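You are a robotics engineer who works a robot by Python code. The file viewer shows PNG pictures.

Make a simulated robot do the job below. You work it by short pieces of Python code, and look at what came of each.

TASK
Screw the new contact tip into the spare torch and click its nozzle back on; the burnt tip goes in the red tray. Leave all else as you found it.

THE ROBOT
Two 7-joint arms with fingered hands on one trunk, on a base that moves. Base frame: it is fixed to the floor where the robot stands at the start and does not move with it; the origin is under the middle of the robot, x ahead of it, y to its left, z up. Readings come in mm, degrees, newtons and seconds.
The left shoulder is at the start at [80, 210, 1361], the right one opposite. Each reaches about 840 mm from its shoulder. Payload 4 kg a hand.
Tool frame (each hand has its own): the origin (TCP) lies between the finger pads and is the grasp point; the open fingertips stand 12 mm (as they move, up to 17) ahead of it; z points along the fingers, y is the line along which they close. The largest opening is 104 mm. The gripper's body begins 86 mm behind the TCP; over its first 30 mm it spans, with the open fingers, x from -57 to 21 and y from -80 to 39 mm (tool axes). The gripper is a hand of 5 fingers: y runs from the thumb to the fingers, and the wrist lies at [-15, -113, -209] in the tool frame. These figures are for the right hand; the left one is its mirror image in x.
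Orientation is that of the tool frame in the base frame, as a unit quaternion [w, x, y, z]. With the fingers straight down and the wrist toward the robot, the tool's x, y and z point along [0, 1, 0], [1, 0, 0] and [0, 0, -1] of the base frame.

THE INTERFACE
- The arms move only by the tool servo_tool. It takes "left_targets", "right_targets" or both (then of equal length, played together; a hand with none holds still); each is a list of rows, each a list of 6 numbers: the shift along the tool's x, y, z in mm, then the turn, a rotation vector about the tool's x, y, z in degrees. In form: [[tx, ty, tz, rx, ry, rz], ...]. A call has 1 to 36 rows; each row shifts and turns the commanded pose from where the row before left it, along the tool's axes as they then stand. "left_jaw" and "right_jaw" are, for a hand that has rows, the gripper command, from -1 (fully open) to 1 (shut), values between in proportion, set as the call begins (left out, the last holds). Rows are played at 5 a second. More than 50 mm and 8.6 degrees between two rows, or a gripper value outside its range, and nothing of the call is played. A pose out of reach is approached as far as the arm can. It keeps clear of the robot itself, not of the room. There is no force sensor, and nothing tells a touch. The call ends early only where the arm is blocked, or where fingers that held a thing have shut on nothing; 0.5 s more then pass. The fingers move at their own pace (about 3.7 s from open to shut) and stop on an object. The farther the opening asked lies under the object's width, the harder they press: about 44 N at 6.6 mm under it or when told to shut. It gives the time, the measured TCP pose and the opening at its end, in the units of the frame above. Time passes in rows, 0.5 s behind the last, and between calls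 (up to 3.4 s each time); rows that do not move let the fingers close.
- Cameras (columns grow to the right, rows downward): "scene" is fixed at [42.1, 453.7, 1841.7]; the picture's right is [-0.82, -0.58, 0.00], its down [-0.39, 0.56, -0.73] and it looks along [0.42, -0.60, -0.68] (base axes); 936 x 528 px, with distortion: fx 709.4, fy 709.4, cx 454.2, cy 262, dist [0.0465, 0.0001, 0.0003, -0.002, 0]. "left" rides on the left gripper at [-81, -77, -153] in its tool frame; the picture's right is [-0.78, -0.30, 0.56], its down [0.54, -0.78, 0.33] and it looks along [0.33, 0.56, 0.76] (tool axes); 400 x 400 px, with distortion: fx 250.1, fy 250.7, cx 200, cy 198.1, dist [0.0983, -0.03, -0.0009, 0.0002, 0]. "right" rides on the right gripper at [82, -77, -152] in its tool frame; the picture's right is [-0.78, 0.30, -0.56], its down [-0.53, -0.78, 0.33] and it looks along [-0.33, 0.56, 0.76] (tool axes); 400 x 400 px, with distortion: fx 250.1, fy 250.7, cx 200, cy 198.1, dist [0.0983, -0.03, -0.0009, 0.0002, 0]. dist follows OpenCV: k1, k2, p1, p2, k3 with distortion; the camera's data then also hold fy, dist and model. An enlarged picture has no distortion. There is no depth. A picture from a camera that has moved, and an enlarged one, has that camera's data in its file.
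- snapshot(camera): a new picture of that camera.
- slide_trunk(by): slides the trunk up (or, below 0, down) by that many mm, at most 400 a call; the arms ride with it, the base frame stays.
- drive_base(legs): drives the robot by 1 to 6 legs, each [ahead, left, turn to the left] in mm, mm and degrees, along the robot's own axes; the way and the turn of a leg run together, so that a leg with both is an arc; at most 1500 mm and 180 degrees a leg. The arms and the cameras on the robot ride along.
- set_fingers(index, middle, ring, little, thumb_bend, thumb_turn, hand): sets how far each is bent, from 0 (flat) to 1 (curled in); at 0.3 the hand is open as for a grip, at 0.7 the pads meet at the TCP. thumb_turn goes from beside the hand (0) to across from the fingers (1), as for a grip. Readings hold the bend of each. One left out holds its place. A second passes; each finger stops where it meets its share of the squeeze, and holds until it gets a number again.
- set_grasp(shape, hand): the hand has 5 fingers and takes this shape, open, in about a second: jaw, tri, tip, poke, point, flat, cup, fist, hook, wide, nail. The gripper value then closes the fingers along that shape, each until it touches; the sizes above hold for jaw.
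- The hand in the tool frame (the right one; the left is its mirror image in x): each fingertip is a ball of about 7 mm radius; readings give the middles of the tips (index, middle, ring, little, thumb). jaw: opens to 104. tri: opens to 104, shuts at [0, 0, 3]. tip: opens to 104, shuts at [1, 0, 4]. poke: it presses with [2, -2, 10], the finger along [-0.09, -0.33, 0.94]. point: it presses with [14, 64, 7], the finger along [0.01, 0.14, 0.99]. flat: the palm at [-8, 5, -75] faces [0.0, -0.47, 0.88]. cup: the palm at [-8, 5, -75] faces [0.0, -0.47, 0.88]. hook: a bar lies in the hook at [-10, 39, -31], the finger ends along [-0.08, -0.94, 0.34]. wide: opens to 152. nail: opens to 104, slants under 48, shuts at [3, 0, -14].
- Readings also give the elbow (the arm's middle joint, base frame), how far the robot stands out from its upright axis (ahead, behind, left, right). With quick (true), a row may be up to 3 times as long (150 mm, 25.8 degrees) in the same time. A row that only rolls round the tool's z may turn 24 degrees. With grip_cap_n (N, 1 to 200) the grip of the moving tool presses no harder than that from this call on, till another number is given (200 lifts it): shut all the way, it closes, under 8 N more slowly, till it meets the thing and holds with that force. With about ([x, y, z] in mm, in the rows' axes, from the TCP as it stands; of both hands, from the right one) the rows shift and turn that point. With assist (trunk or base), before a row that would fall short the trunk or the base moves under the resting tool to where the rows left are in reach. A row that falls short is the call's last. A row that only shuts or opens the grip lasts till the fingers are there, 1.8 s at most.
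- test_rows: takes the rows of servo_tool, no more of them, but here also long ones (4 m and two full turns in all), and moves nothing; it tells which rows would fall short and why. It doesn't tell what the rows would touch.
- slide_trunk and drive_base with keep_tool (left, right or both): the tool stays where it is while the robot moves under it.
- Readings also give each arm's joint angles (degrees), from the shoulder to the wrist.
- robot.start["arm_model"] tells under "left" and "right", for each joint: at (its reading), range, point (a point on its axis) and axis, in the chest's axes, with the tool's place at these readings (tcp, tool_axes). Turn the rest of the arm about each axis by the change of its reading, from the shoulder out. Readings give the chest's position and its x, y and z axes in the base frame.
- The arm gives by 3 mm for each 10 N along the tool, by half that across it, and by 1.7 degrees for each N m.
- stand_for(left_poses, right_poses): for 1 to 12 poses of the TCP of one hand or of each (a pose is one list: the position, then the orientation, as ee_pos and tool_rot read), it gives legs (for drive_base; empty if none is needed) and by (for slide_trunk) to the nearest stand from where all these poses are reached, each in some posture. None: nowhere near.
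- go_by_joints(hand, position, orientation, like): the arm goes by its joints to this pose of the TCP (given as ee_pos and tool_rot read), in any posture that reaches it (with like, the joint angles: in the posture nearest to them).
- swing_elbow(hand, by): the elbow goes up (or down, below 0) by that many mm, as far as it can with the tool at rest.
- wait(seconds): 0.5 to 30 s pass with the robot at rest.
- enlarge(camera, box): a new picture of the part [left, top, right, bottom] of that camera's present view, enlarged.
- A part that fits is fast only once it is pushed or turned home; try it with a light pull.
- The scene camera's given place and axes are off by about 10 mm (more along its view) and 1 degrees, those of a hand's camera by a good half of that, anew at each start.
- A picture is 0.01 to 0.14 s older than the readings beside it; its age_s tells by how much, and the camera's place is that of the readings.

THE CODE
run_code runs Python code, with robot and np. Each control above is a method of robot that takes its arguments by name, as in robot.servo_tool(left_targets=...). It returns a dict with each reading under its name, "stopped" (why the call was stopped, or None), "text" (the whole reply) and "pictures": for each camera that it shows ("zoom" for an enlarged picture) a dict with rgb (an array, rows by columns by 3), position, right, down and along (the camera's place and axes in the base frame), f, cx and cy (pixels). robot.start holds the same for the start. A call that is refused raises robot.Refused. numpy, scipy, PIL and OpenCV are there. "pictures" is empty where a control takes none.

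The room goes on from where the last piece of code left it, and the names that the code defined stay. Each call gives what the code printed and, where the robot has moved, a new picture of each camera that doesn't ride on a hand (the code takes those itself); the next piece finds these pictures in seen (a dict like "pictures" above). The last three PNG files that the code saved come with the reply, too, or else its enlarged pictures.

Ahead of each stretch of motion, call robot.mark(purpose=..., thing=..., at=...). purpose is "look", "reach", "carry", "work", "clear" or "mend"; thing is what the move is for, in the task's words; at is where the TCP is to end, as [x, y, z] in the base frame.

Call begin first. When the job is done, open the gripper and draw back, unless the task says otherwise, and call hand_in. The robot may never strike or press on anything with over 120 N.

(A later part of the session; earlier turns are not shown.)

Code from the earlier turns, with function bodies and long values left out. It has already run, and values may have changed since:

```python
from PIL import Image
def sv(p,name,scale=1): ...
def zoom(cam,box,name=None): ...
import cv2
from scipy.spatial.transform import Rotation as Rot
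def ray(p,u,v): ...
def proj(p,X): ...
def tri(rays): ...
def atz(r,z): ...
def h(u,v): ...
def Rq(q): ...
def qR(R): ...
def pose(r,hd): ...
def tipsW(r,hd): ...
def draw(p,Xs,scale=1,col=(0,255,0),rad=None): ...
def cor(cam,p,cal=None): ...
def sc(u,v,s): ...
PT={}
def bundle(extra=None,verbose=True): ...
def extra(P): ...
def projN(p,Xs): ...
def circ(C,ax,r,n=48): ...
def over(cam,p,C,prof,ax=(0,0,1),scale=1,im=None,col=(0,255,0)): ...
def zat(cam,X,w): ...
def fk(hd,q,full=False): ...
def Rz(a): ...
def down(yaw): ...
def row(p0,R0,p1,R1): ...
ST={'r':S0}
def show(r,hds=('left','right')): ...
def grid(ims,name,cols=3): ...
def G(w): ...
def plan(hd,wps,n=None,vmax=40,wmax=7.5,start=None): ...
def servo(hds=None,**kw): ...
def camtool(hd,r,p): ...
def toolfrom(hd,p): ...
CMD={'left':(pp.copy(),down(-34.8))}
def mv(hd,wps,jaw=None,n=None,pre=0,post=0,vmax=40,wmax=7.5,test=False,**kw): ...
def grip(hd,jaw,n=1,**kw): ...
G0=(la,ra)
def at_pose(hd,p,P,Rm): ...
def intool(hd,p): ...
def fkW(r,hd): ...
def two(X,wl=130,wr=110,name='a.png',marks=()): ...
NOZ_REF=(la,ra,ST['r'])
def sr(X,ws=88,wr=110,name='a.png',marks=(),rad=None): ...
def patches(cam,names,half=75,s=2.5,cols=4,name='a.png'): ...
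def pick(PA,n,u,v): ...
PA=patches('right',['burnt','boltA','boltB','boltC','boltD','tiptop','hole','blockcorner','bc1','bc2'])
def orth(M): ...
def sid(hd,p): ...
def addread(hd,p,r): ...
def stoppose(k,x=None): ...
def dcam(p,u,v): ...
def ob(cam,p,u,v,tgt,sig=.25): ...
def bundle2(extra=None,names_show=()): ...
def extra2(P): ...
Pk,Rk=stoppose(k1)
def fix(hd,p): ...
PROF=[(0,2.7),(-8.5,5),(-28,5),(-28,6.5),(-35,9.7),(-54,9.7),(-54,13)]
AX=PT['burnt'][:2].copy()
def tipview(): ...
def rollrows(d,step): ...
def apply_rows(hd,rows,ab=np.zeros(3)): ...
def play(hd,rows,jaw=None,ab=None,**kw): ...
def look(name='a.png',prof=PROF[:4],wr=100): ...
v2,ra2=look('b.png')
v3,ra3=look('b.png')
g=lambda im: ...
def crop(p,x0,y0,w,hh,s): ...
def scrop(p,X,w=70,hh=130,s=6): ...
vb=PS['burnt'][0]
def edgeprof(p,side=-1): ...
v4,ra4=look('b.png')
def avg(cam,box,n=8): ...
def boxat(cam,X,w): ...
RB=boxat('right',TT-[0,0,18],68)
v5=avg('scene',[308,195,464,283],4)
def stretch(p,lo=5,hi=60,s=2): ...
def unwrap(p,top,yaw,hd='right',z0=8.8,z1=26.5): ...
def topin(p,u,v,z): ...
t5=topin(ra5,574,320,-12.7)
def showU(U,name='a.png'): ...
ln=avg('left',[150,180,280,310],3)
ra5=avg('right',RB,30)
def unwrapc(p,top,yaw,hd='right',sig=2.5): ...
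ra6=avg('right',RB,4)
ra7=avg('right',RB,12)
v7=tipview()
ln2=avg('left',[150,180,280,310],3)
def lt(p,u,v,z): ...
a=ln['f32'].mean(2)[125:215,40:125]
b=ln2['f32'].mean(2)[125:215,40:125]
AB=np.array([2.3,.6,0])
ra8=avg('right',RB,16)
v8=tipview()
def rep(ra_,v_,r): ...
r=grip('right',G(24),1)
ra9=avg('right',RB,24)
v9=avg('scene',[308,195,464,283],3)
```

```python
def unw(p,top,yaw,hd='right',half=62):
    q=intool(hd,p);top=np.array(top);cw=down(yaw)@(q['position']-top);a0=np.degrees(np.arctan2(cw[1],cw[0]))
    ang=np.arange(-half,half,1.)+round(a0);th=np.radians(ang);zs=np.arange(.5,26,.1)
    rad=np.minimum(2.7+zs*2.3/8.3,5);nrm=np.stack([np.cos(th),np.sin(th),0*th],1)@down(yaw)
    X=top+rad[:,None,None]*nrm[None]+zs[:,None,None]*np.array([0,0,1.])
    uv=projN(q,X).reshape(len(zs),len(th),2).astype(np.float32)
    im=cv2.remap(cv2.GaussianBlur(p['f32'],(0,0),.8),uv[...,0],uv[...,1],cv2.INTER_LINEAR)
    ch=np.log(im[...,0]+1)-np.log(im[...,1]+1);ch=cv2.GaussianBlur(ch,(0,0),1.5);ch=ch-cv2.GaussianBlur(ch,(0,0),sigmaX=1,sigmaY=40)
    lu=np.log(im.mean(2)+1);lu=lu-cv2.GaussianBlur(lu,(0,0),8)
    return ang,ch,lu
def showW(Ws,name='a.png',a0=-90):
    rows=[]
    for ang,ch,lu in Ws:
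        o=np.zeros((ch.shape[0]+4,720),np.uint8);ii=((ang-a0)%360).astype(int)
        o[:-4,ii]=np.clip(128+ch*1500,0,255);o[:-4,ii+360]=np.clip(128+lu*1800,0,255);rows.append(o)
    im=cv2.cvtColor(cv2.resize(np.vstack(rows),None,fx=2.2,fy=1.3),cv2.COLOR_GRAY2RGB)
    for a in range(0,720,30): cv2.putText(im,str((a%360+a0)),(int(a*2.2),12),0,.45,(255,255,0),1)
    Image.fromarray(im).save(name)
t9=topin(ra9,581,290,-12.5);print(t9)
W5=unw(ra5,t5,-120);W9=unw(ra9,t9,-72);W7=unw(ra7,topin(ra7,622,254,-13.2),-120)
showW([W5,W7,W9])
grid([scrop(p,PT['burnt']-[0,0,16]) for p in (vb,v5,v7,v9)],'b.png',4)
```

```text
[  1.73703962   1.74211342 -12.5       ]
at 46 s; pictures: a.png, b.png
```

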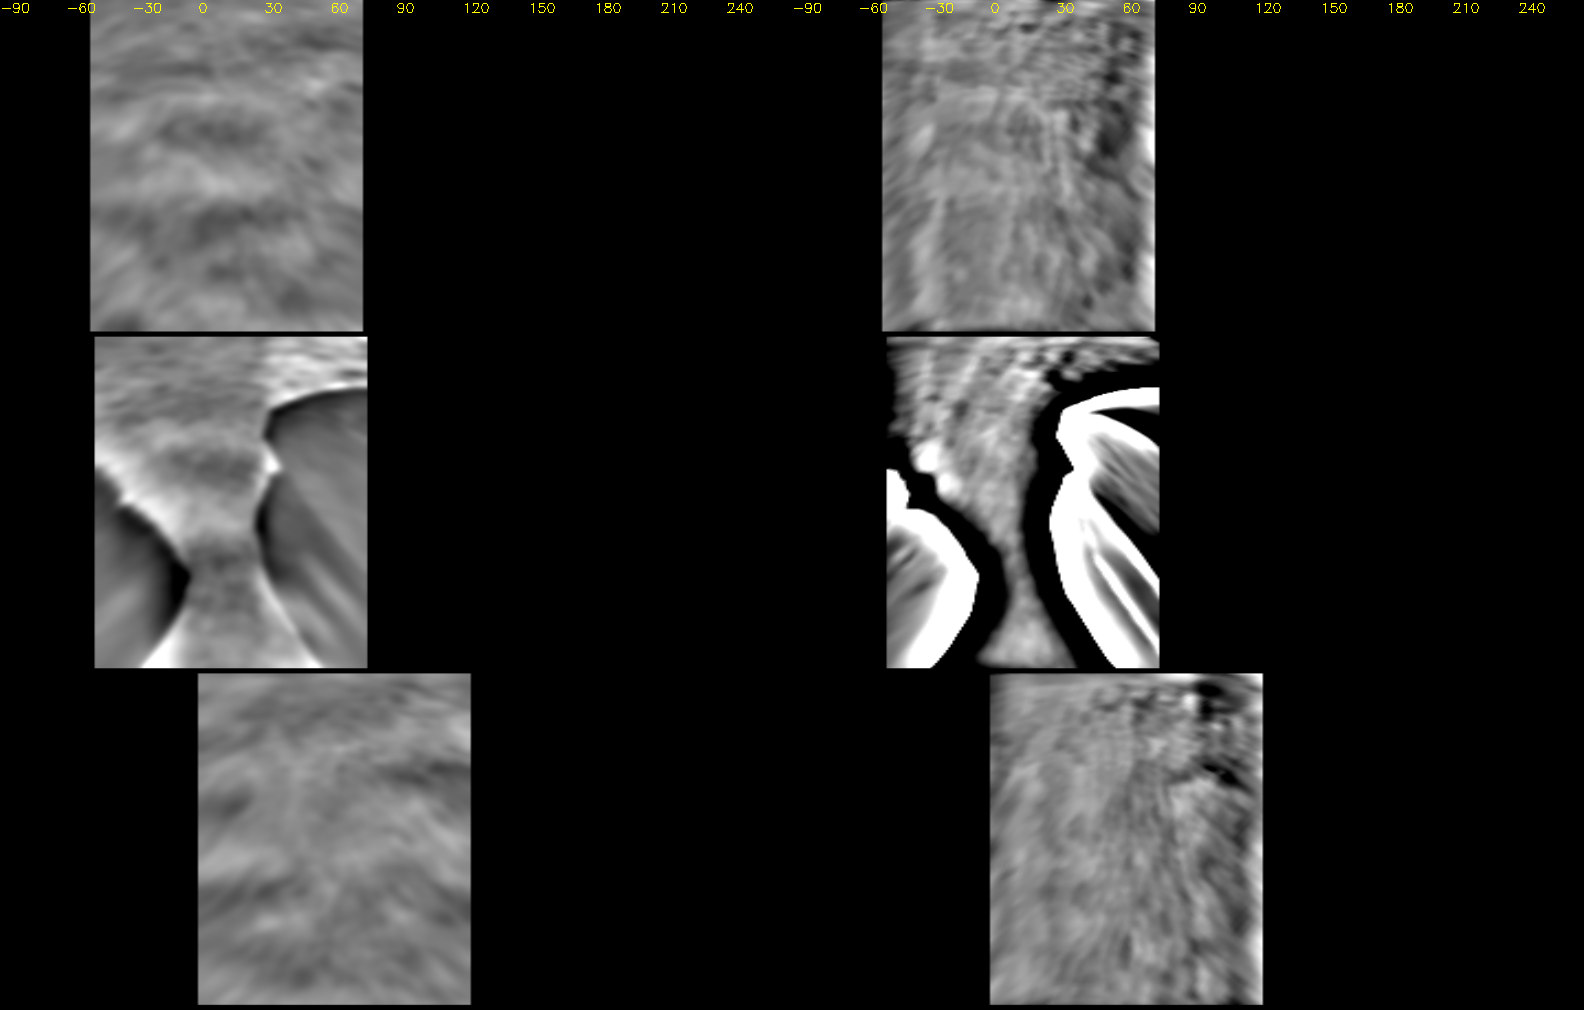

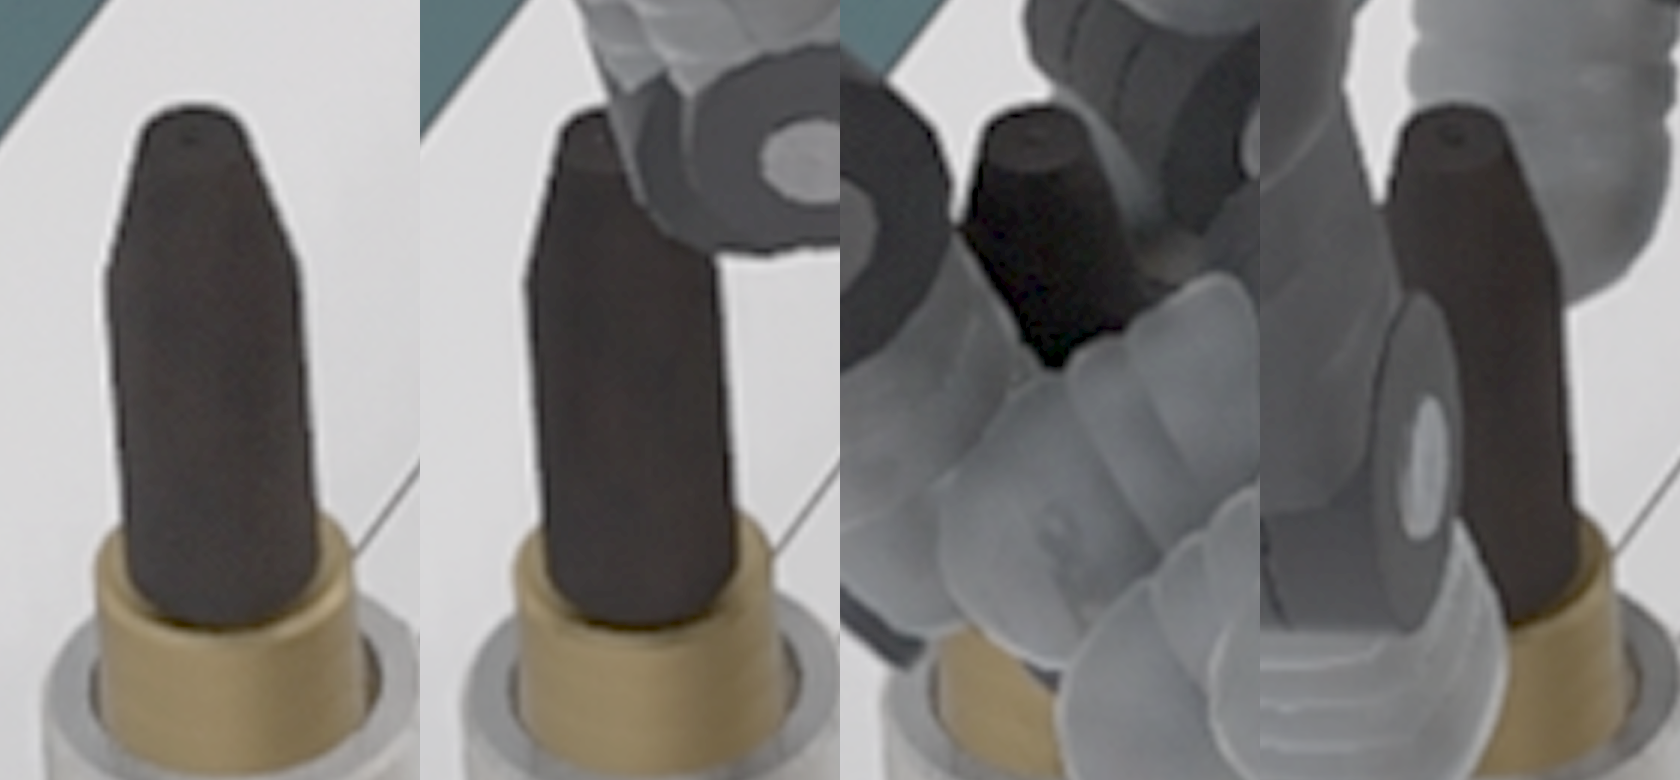

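```python
def wf(p):
    q=dict(p)
    if 'f32' not in q: q['f32']=p['rgb'].astype(np.float32)
    return q
def corr(Wa,Wb,minov=40,top=3):
    out=[]
    A=np.full((Wa[1].shape[0],360),np.nan);A[:,(Wa[0]%360).astype(int)]=Wa[1]
    Bm=np.full_like(A,np.nan);Bm[:,(Wb[0]%360).astype(int)]=Wb[1]
    for s in range(-180,180):
        Bs=np.roll(Bm,-s,1);m=~np.isnan(A[0])&~np.isnan(Bs[0])
        if m.sum()<minov: out.append(-1);continue
        a=A[20:235][:,m];b=Bs[20:235][:,m]
        out.append(np.corrcoef(a.ravel(),b.ravel())[0,1])
    out=np.array(out);pk=[i for i in range(360) if out[i]>=out[i-1] and out[i]>=out[(i+1)%360] and out[i]>0]
    return [(i-180,round(float(out[i]),2)) for i in sorted(pk,key=lambda i:-out[i])[:top]]
W1=unw(wf(PA['burnt'][0]),Rk.T@(PT['burnt']-Pk),-120,half=52);W2=unw(wf(ra2),topin(ra2,467,352,-11.5),120,half=48)
W3=unw(wf(ra3),topin(ra3,492,353,-11.9),-120,half=52);W4=unw(wf(ra4),topin(ra4,494,350,-12.7),-120,half=45);W6=unw(ra6,topin(ra6,570,301,-12.7),-120,half=55)
for n,W in(('1',W1),('2',W2),('3',W3),('4',W4),('6',W6),('9',W9)): print(n,corr(W5,W))
print('2 vs 9',corr(W9,W2))
```

```text
1 [(-6, 0.58), (75, 0.12), (-73, 0.08)]
2 [(-130, 0.22), (177, 0.14), (172, 0.14)]
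3 [(5, 0.51), (42, 0.22), (-54, 0.03)]
4 [(2, 0.59), (-65, 0.1)]
6 [(1, 0.64), (-62, 0.09)]
9 [(1, 0.81), (132, 0.23)]
2 vs 9 [(129, 0.35), (-128, 0.19), (-178, 0.19)]
at 46 s; pictures: none, as the robot has not moved
```

```python
import re
def lean(yaw,b): return down(yaw)@Rot.from_euler('y',b,degrees=True).as_matrix()
def firstshort(t):
    m=re.search(r'fall short: row (\d+)',t);return int(m.group(1)) if m else None
P0,R0=CMD['right']
for b in(-30,-45,-60,-80,30,45):
    w=lean(0,b)@[-15,-113,-209];y0=(180-np.degrees(np.arctan2(w[1],w[0]))+180)%360-180
    o=[]
    for sg in(-1,1):
        rows=[row(P0,R0,P0,lean(y0,b))]+[row(P0,lean(y0,b),P0,lean(y0+sg*5,b))]*34
        t=robot.test_rows(right_targets=rows)['text'];k=firstshort(t);o.append((None if k is None else round(y0+sg*5*(k-2)),re.findall(r'\(row \d+: ([^;]*)',t)))
    print(b,round(y0),o)
```

```text
-30 39 [(-96, ['joint 4, 6 at its end (1 is at the shoulder)']), (164, ['joint 6, 7 at its end (1 is at the shoulder)'])]
-45 51 [(-69, ['joint 4 at its end (1 is at the shoulder)']), (171, ['joint 6 at its end (1 is at the shoulder)'])]
-60 57 [(-48, ['joint 4 at its end (1 is at the shoulder)']), (162, ['joint 6 at its end (1 is at the shoulder)'])]
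-80 61 [(-34, ['joint 4 at its end (1 is at the shoulder)']), (156, ['joint 5, 6 at its end (1 is at the shoulder)'])]
30 -46 [(-161, ['joint 6, 7 at its end (1 is at the shoulder)']), (79, ['joint 4 at its end (1 is at the shoulder)'])]
45 -54 [(-164, ['joint 4, 6 at its end (1 is at the shoulder)']), (56, ['joint 4 at its end (1 is at the shoulder)'])]
at 46 s; pictures: scene
```

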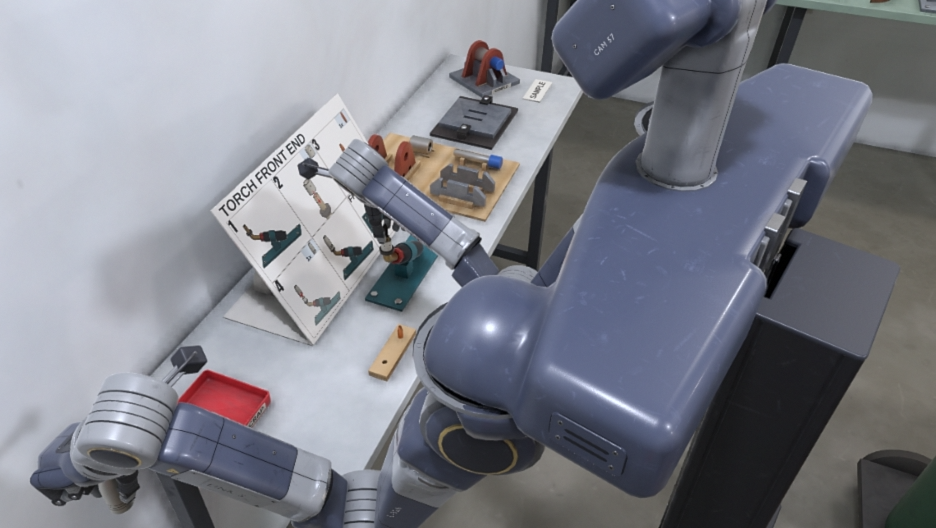

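```python
robot.mark(purpose='mend',thing='burnt tip',at=[712,-275,1046])
r=robot.set_grasp(shape='tip',hand='right');ST['r']=r;show(r,['right'])
PIN=np.array([1,0,3.4]);BETA=-50
OFF=np.array([.3,.9,.9]) # true minus commanded
def pinpose(X,yaw,b=None):
    Rm=lean(yaw,BETA if b is None else b);return (np.array(X,float)-OFF-Rm@PIN,Rm)
r=mv('right',[pinpose([*AX,1043.5],-35)],jaw=G(20),n=13)
ra10=avg('right',RB,16);v10=avg('scene',[308,195,464,283],2)
rep(ra10,v10,r);print(r['right_elbow'])
```

```text
t 46.8 stopped None base [151.0, -76.7, -0.2] chest [155.3, -74.9, 1361.8]
  right [ 707.8 -275.6 1047.2] yaw -72.1 z-axis [-0.0036 -0.0026 -1.    ] w 99.3 q [-30.8, 41.8, 25.9, 74.7, -54.6, -99.7, 65.2]
    tips [[-0.6, 53.9, 4.3], [-9.8, -5.5, -42.4], [-25.3, -6.5, -51.5], [-35.7, -8.5, -55.6], [0.1, -59.7, 2.1]] [0.33, 0.91, 0.93, 0.93, 0.31, 0.98]
t 49.8 stopped None base [151.0, -76.7, -0.2] chest [155.4, -75.5, 1358.9]
  right [ 713.6 -274.2 1045.5] yaw -34.9 z-axis [-0.436  -0.6298 -0.6429] w 20.8 q [-28.0, 49.6, 11.9, 45.5, -68.6, -100.4, 28.2]
    tips [[0.3, 16.8, 4.6], [-9.3, -4.1, -46.8], [-25.6, -7.3, -55.9], [-37.4, -7.9, -62.7], [0.6, -17.3, 2.6]] [0.61, 0.93, 0.95, 0.96, 0.62, 1.0]
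    cmd [ 712.5 -275.4 1045.6] meas-cmd [ 1.1  1.2 -0.1]
[ 711.44823641 -274.00398863 1046.45871915]
[421.8, -181.2, 1151.6]
at 50 s; pictures: scene, a.png
```

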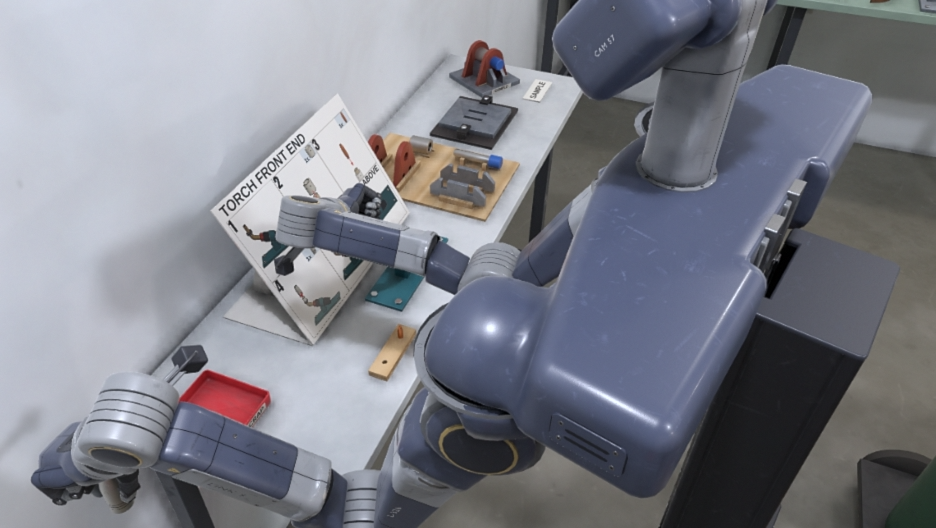

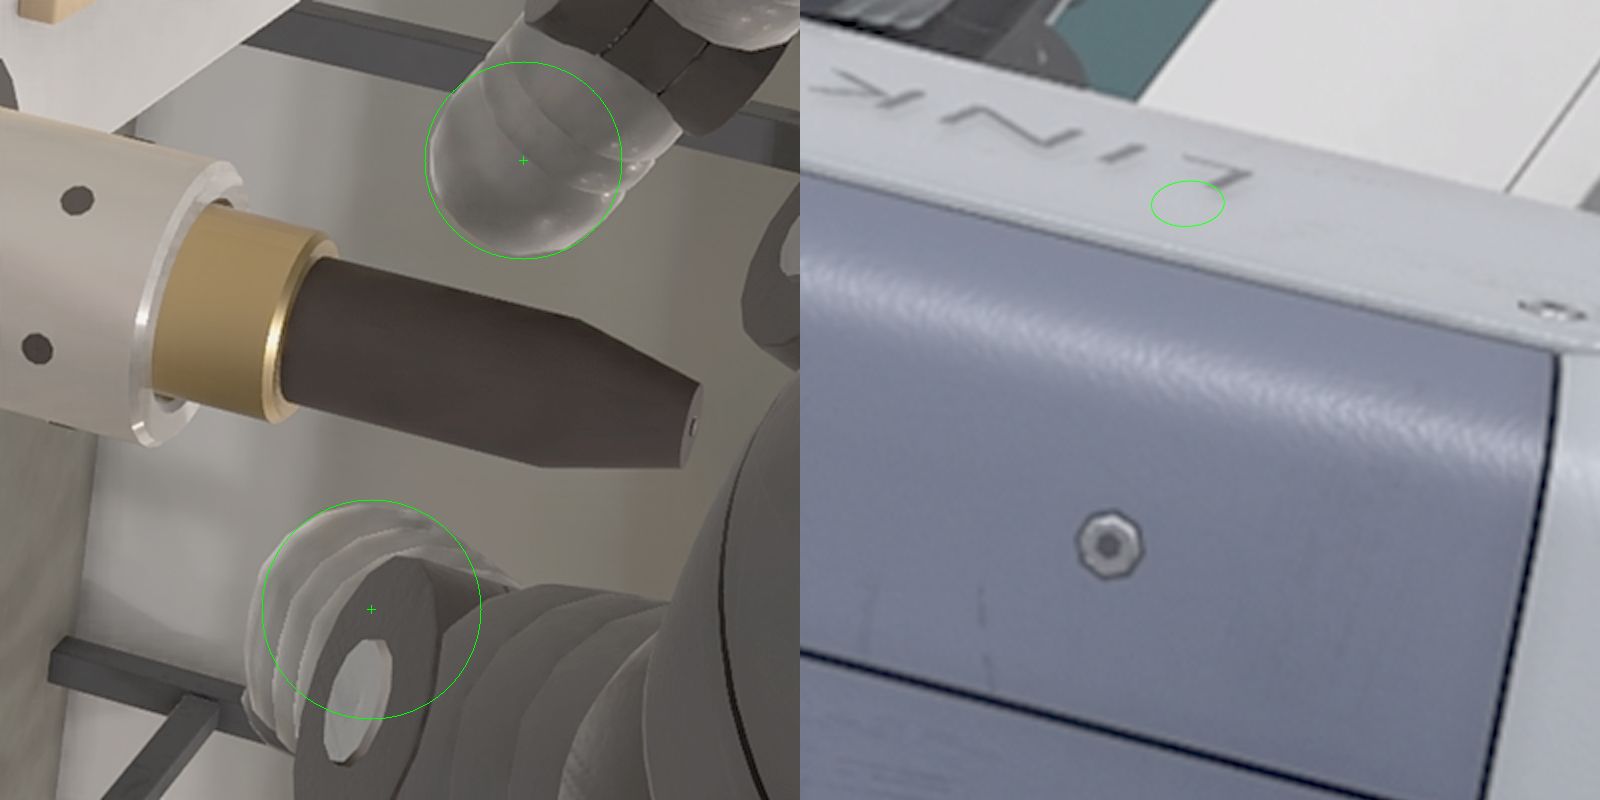

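```python
PIN=np.array([.4,0,3.5])
def truepose(r,p,hd='right'):
    a,Ra=pose(r,hd);b,Rb=toolfrom(hd,p);return (a+b)/2,orth(Ra+Rb)
def onray(p,u,v,guess,hd='right'):
    o,d=ray(intool(hd,p),*h(u,v));return o+d*((guess-o)@d)
Pt,Rt=truepose(r,ra10);Pt=(2*Pt+CMD['right'][0]+OFF)/3
gs=Rt.T@(PT['burnt']-Pt);t10=onray(ra10,693,427,gs)
d=Rt@(t10-PIN);print(gs.round(1),t10.round(1),'top-pinch world',d.round(2),'in yaw frame',(down(-35).T@d).round(2))
```

```text
[-11.5   0.3  -7. ] [-12.1   0.2  -7.3] top-pinch world [ 0.27  0.08 16.55] in yaw frame [  0.22   0.17 -16.55]
at 50 s; pictures: none, as the robot has not moved
```

```python
r=grip('right',1,1,grip_cap_n=30)
ra11=avg('right',RB,8)
def rep1(ras,rs,name='a.png'):
    grid([g(draw(intool('right',a),np.array(b['right_fingertips'])[[0,4]],2,rad=7)) for a,b in zip(ras,rs)],name);print('cam pose',toolfrom('right',ras[-1])[0].round(1))
rep1([ra11],[r]);r11=r
```

```text
t 51.3 stopped None base [151.0, -76.8, -0.2] chest [155.1, -75.8, 1358.9]
  right [ 710.8 -274.8 1045.3] yaw -35.0 z-axis [-0.4365 -0.6272 -0.645 ] w 5.0 q [-27.9, 49.5, 12.0, 45.6, -68.5, -100.4, 28.3]
    tips [[1.7, 9.0, 4.4], [-8.9, -2.4, -53.1], [-24.6, -6.6, -61.4], [-36.4, -7.7, -66.8], [0.4, -8.4, 2.4]] [0.68, 0.97, 0.99, 1.0, 0.68, 1.0]
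    meas-cmd [-1.7  0.6 -0.3]
cam pose [ 711.5 -274.8 1045.3]
at 51 s; pictures: scene, a.png
```

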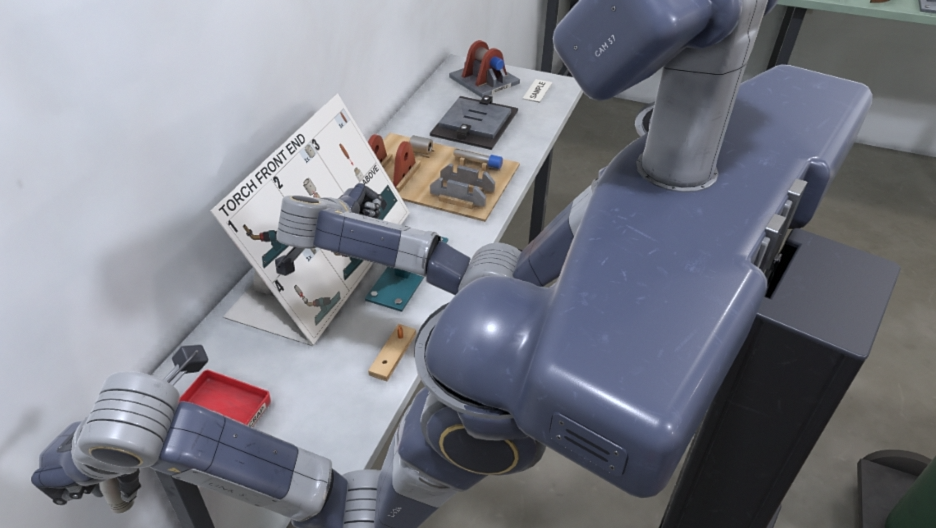

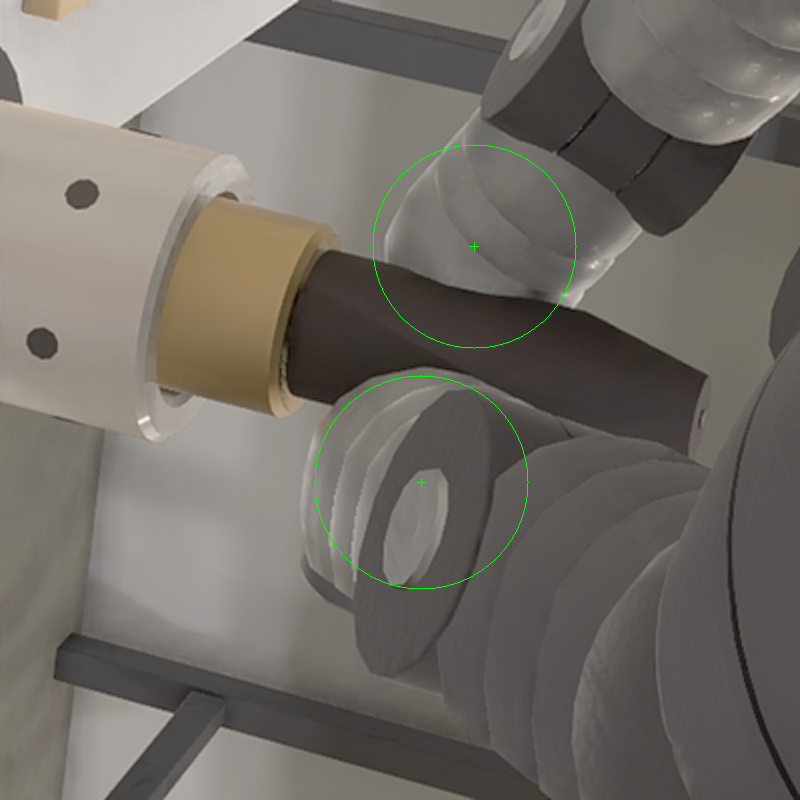

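```python
robot.mark(purpose='work',thing='burnt tip',at=[711,-276,1046])
def turnrows(d,step=8.,rise=0.,hd='right'):
    up=CMD[hd][1].T@[0,0,1.];n=int(np.ceil(abs(d)/step))+1;w=np.ones(n);w[0]=.5;w[-1]=.5;w/=w.sum()
    return [list(up*rise*x)+list(up*d*x) for x in w]
r=play('right',turnrows(56,8),ab=PIN)
ra12=avg('right',RB,12);rep1([ra11,ra12],[r11,r]);r12=r
grid([stretch(ra10,3,45),stretch(ra12,3,45)],'b.png')
```

```text
t 53.3 stopped None base [151.0, -76.8, -0.2] chest [154.6, -76.9, 1359.8]
  right [ 710.1 -275.8 1046.5] yaw 21.1 z-axis [ 0.2768 -0.7174 -0.6394] w 4.7 q [-25.5, 15.9, 7.3, 95.3, -41.4, -65.7, -20.0]
    tips [[1.6, 10.3, 3.8], [-8.9, -2.5, -58.6], [-24.6, -4.4, -64.5], [-37.3, -6.3, -70.5], [1.7, -8.2, 2.0]] [0.67, 1.0, 1.0, 1.0, 0.68, 1.0]
    cmd [ 710.2 -275.1 1045.6] meas-cmd [-0.1 -0.7  0.9]
cam pose [ 708.6 -276.9 1045.3]
at 53 s; pictures: scene, a.png, b.png
```

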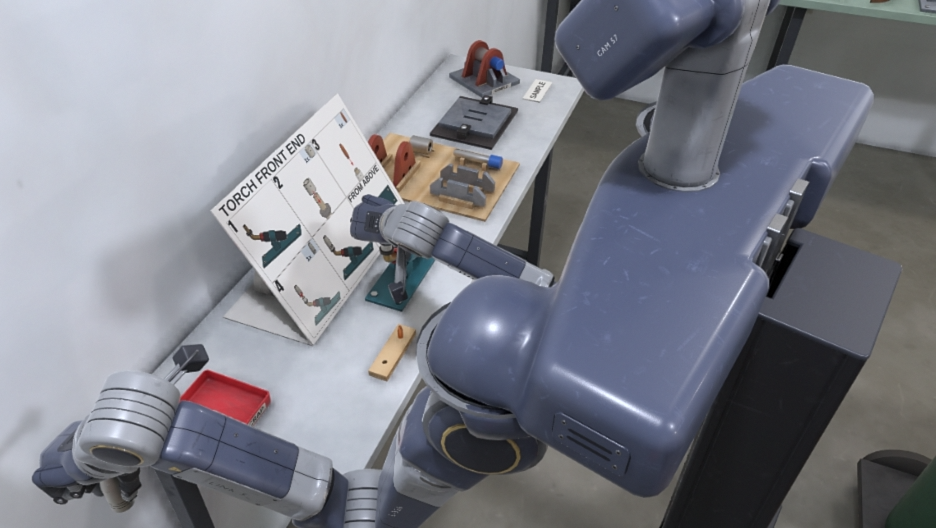

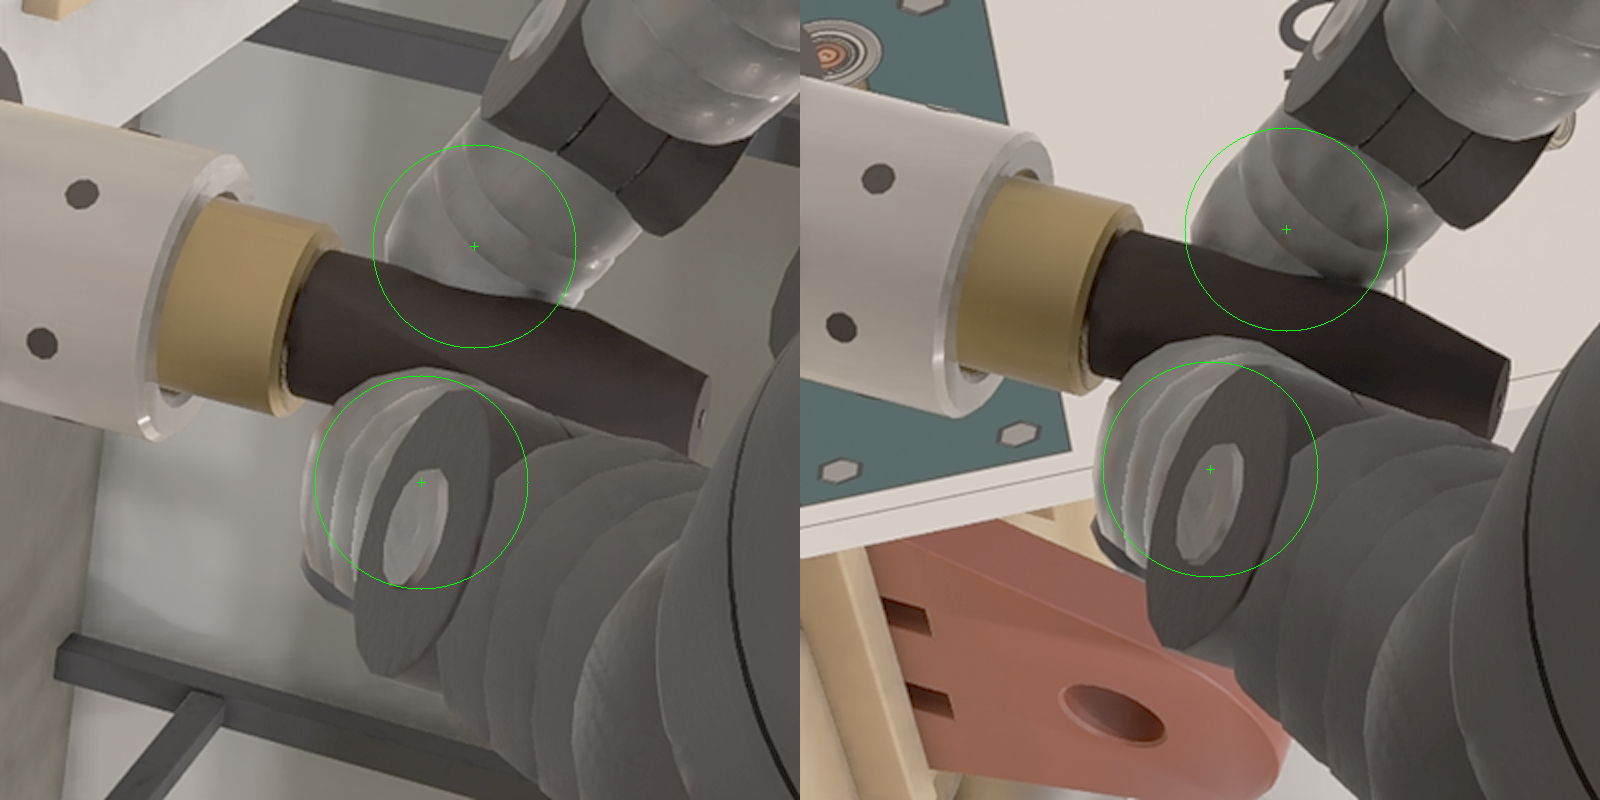

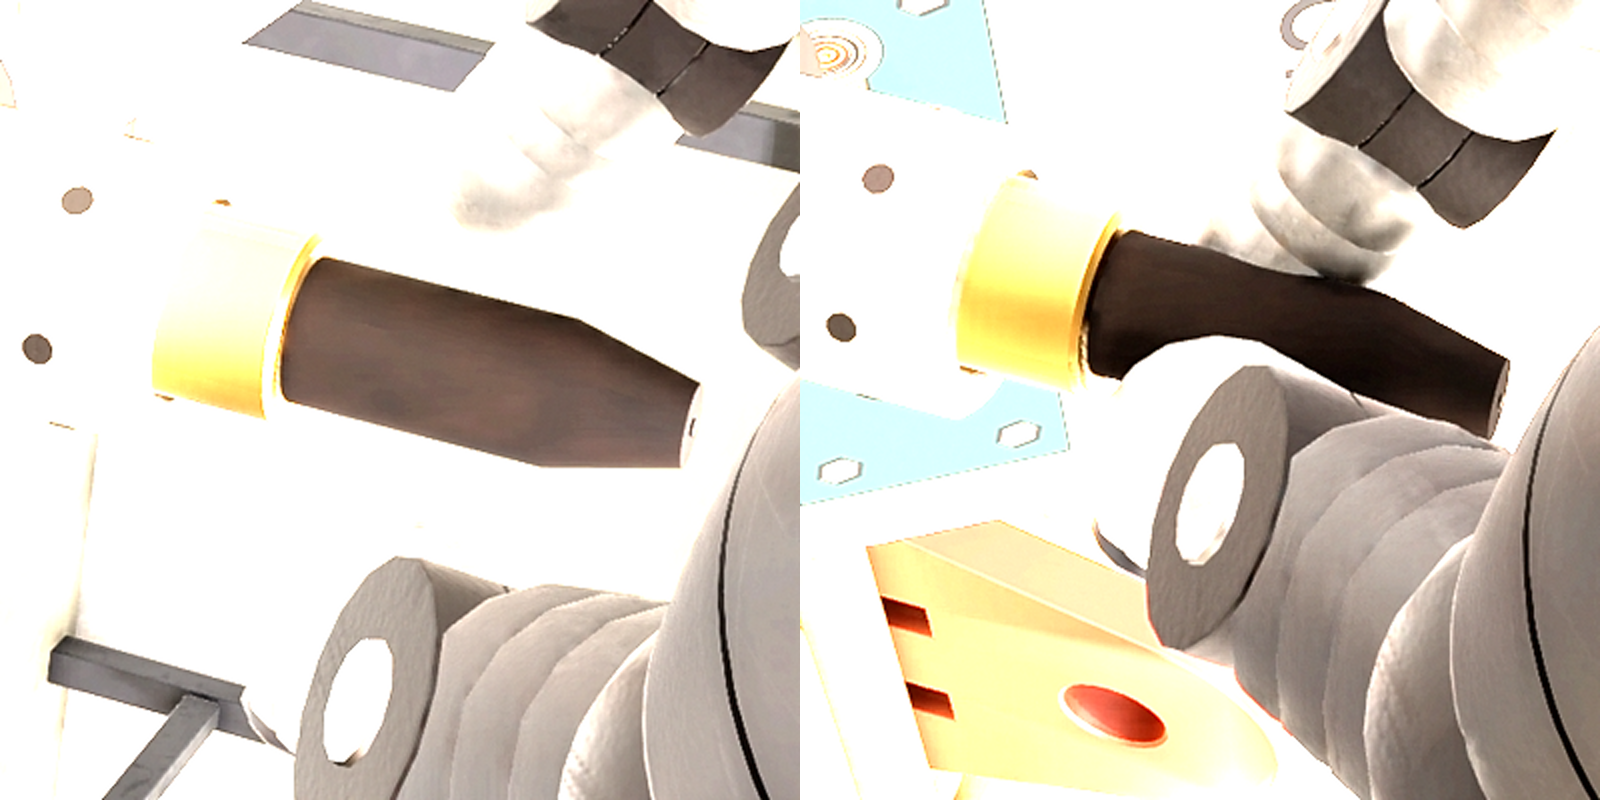

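```python
def unwR(p,top,Rm,hd='right',half=62):
    q=intool(hd,p);top=np.array(top);cw=Rm@(q['position']-top);a0=np.degrees(np.arctan2(cw[1],cw[0]))
    ang=np.arange(-half,half,1.)+round(a0);th=np.radians(ang);zs=np.arange(.5,26,.1)
    rad=np.minimum(2.7+zs*2.3/8.3,5);nrm=np.stack([np.cos(th),np.sin(th),0*th],1)@Rm
    X=top+rad[:,None,None]*nrm[None]-zs[:,None,None]*Rm[2]
    uv=projN(q,X).reshape(len(zs),len(th),2).astype(np.float32)
    im=cv2.remap(cv2.GaussianBlur(p['f32'],(0,0),.8),uv[...,0],uv[...,1],cv2.INTER_LINEAR)
    ch=np.log(im[...,0]+1)-np.log(im[...,1]+1);ch=cv2.GaussianBlur(ch,(0,0),1.5);ch=ch-cv2.GaussianBlur(ch,(0,0),sigmaX=1,sigmaY=40)
    lu=np.log(im.mean(2)+1);lu=lu-cv2.GaussianBlur(lu,(0,0),8)
    return ang,ch,lu
ra12=avg('right',RB,40)
W10=unwR(ra10,t10,lean(-35,-50));t12=onray(ra12,701,398,t10);W12=unwR(ra12,t12,lean(21,-50))
print(corr(W9,W10),corr(W10,W12))
showW([W9,W10,W12,W2],a0=0)
grid([stretch(ra10,3,45),stretch(ra12,1,18)],'b.png')
```

```text
[(3, 0.76), (50, 0.26), (-45, 0.25)] [(37, 0.28), (-7, 0.27), (141, 0.25)]
at 53 s; pictures: a.png, b.png
```

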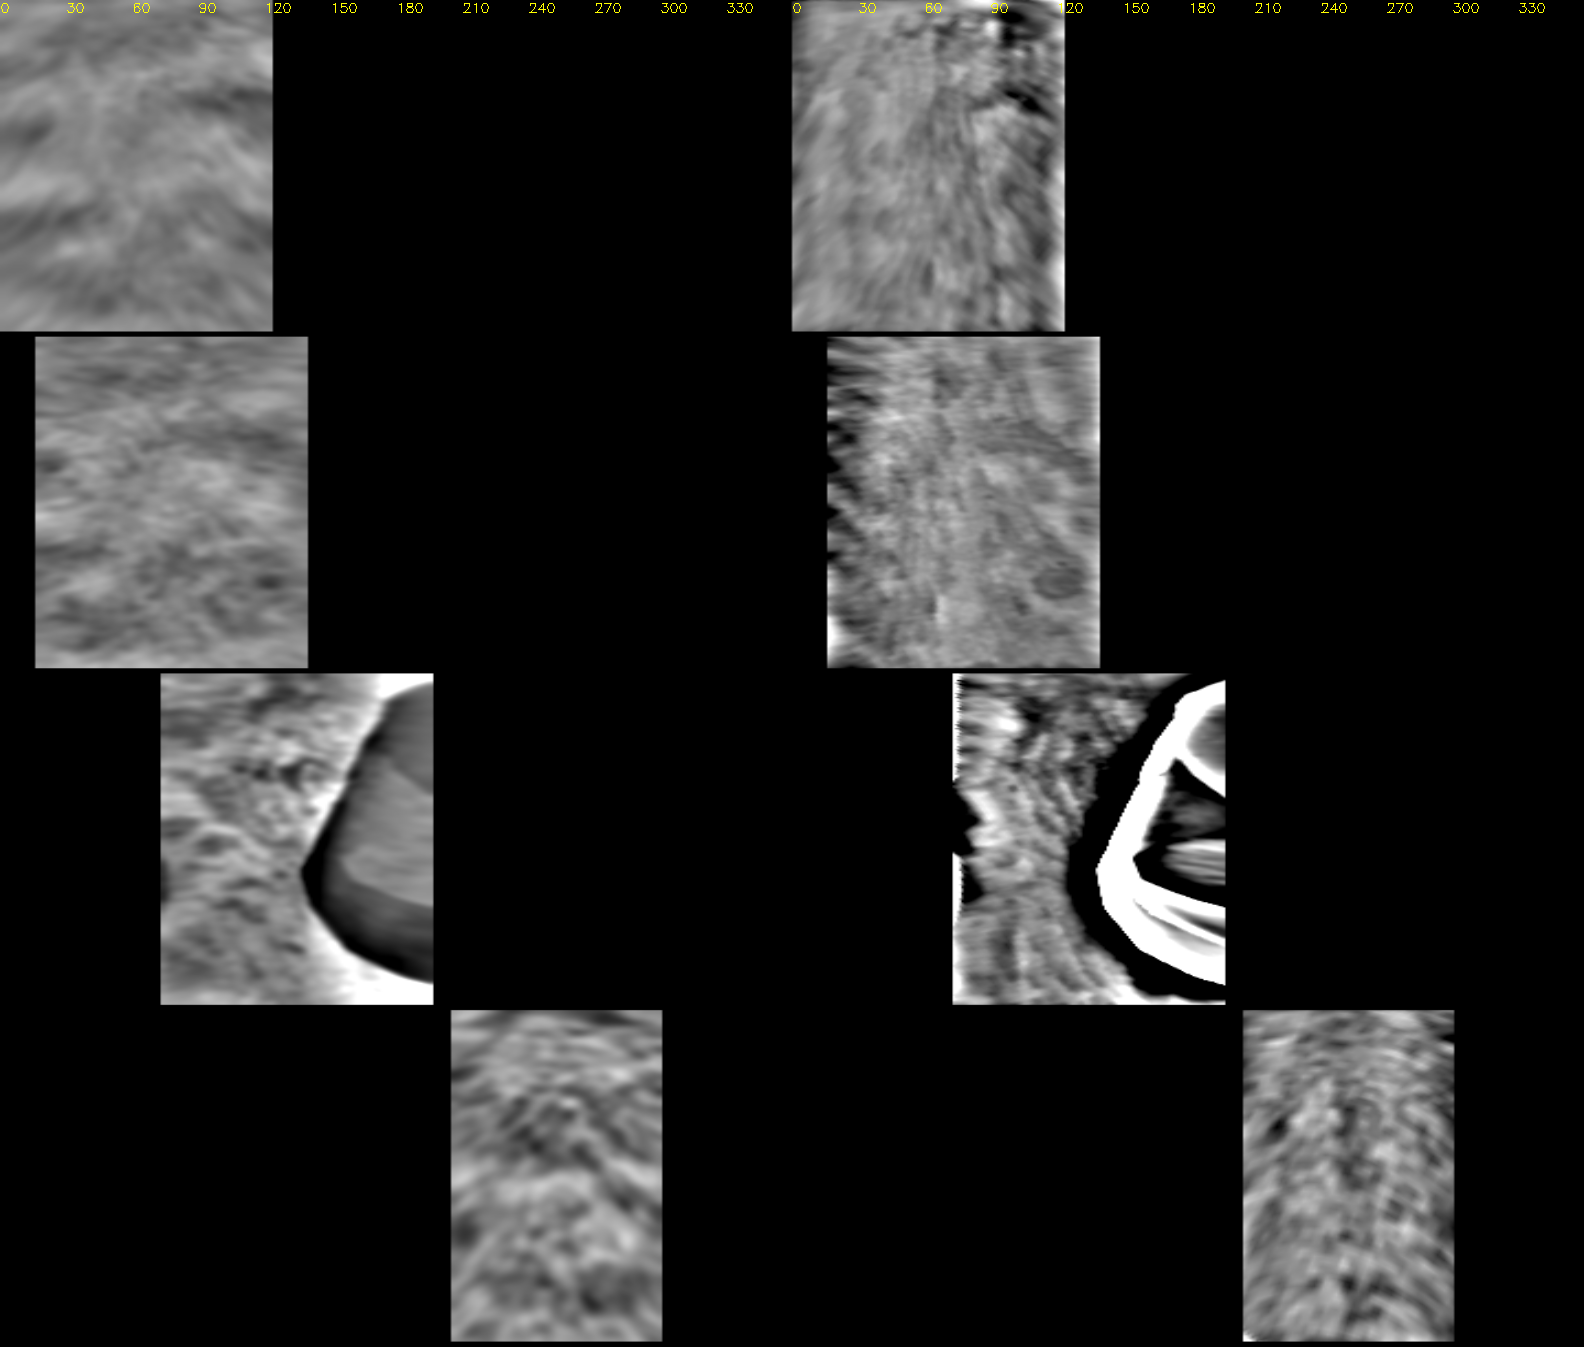

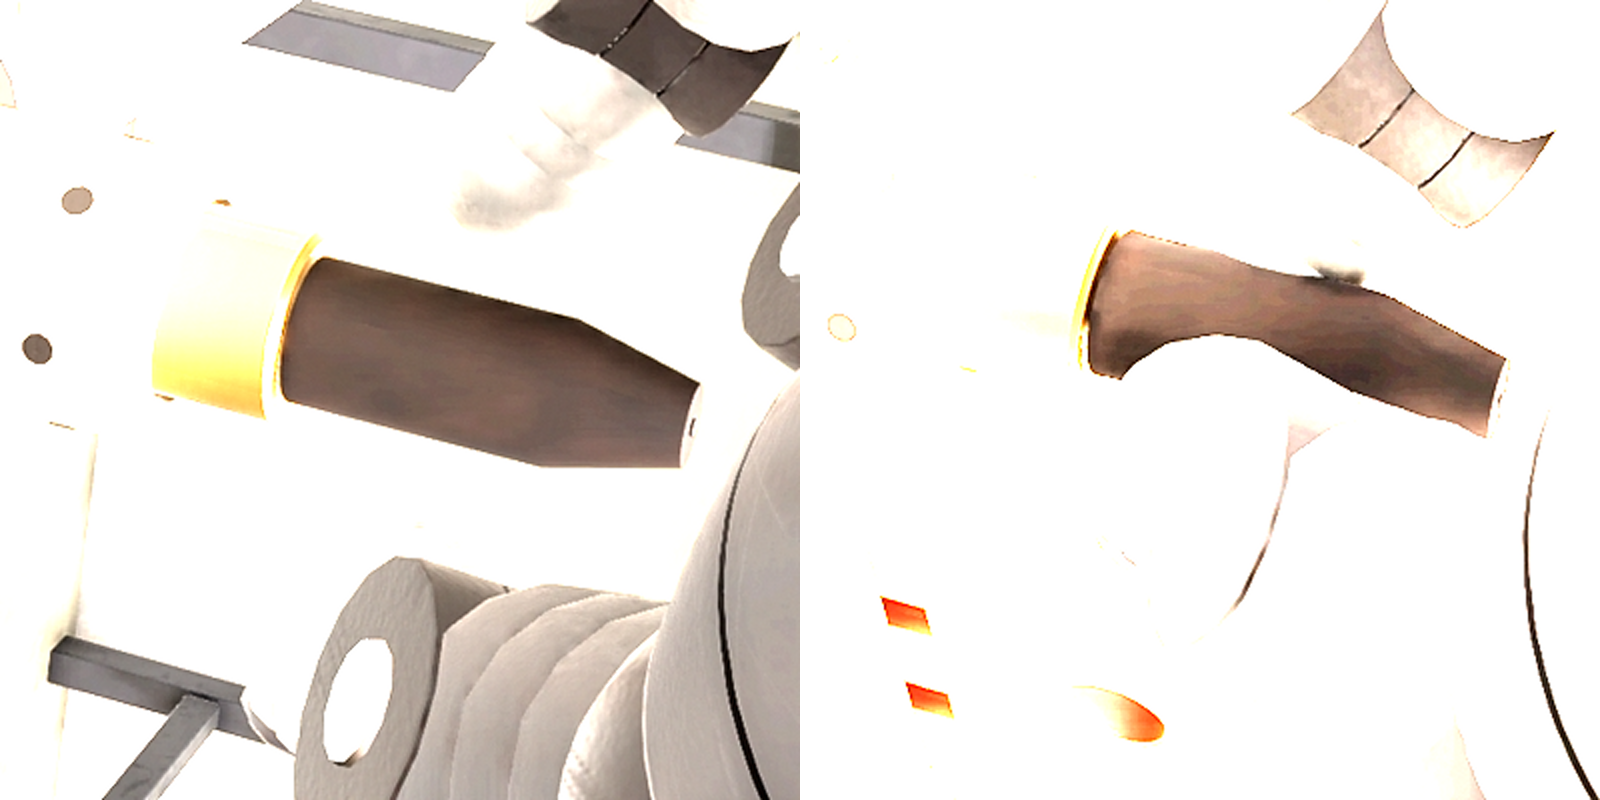

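```python
r=play('right',turnrows(72,8,.4),ab=PIN,grip_cap_n=42)
ra13=avg('right',RB,24);rep1([ra12,ra13],[r12,r]);r13=r
grid([stretch(ra10,3,45),stretch(ra13,1,25)],'b.png')
```

```text
t 55.6 stopped None base [151.0, -76.7, -0.2] chest [156.4, -77.9, 1361.1]
  right [ 711.3 -281.  1045.6] yaw 92.7 z-axis [ 0.7715  0.0378 -0.6351] w 9.4 q [4.5, 18.9, 18.2, 92.0, 48.8, -84.8, -127.0]
    tips [[0.3, 13.4, 4.5], [-8.9, -2.5, -58.6], [-24.6, -4.4, -64.5], [-37.3, -6.3, -70.5], [0.7, -4.1, 0.3]] [0.65, 1.0, 1.0, 1.0, 0.68, 1.0]
    cmd [ 708.7 -277.5 1046. ] meas-cmd [ 2.6 -3.5 -0.4]
cam pose [ 709.3 -282.6 1045.5]
at 56 s; pictures: scene, a.png, b.png
```

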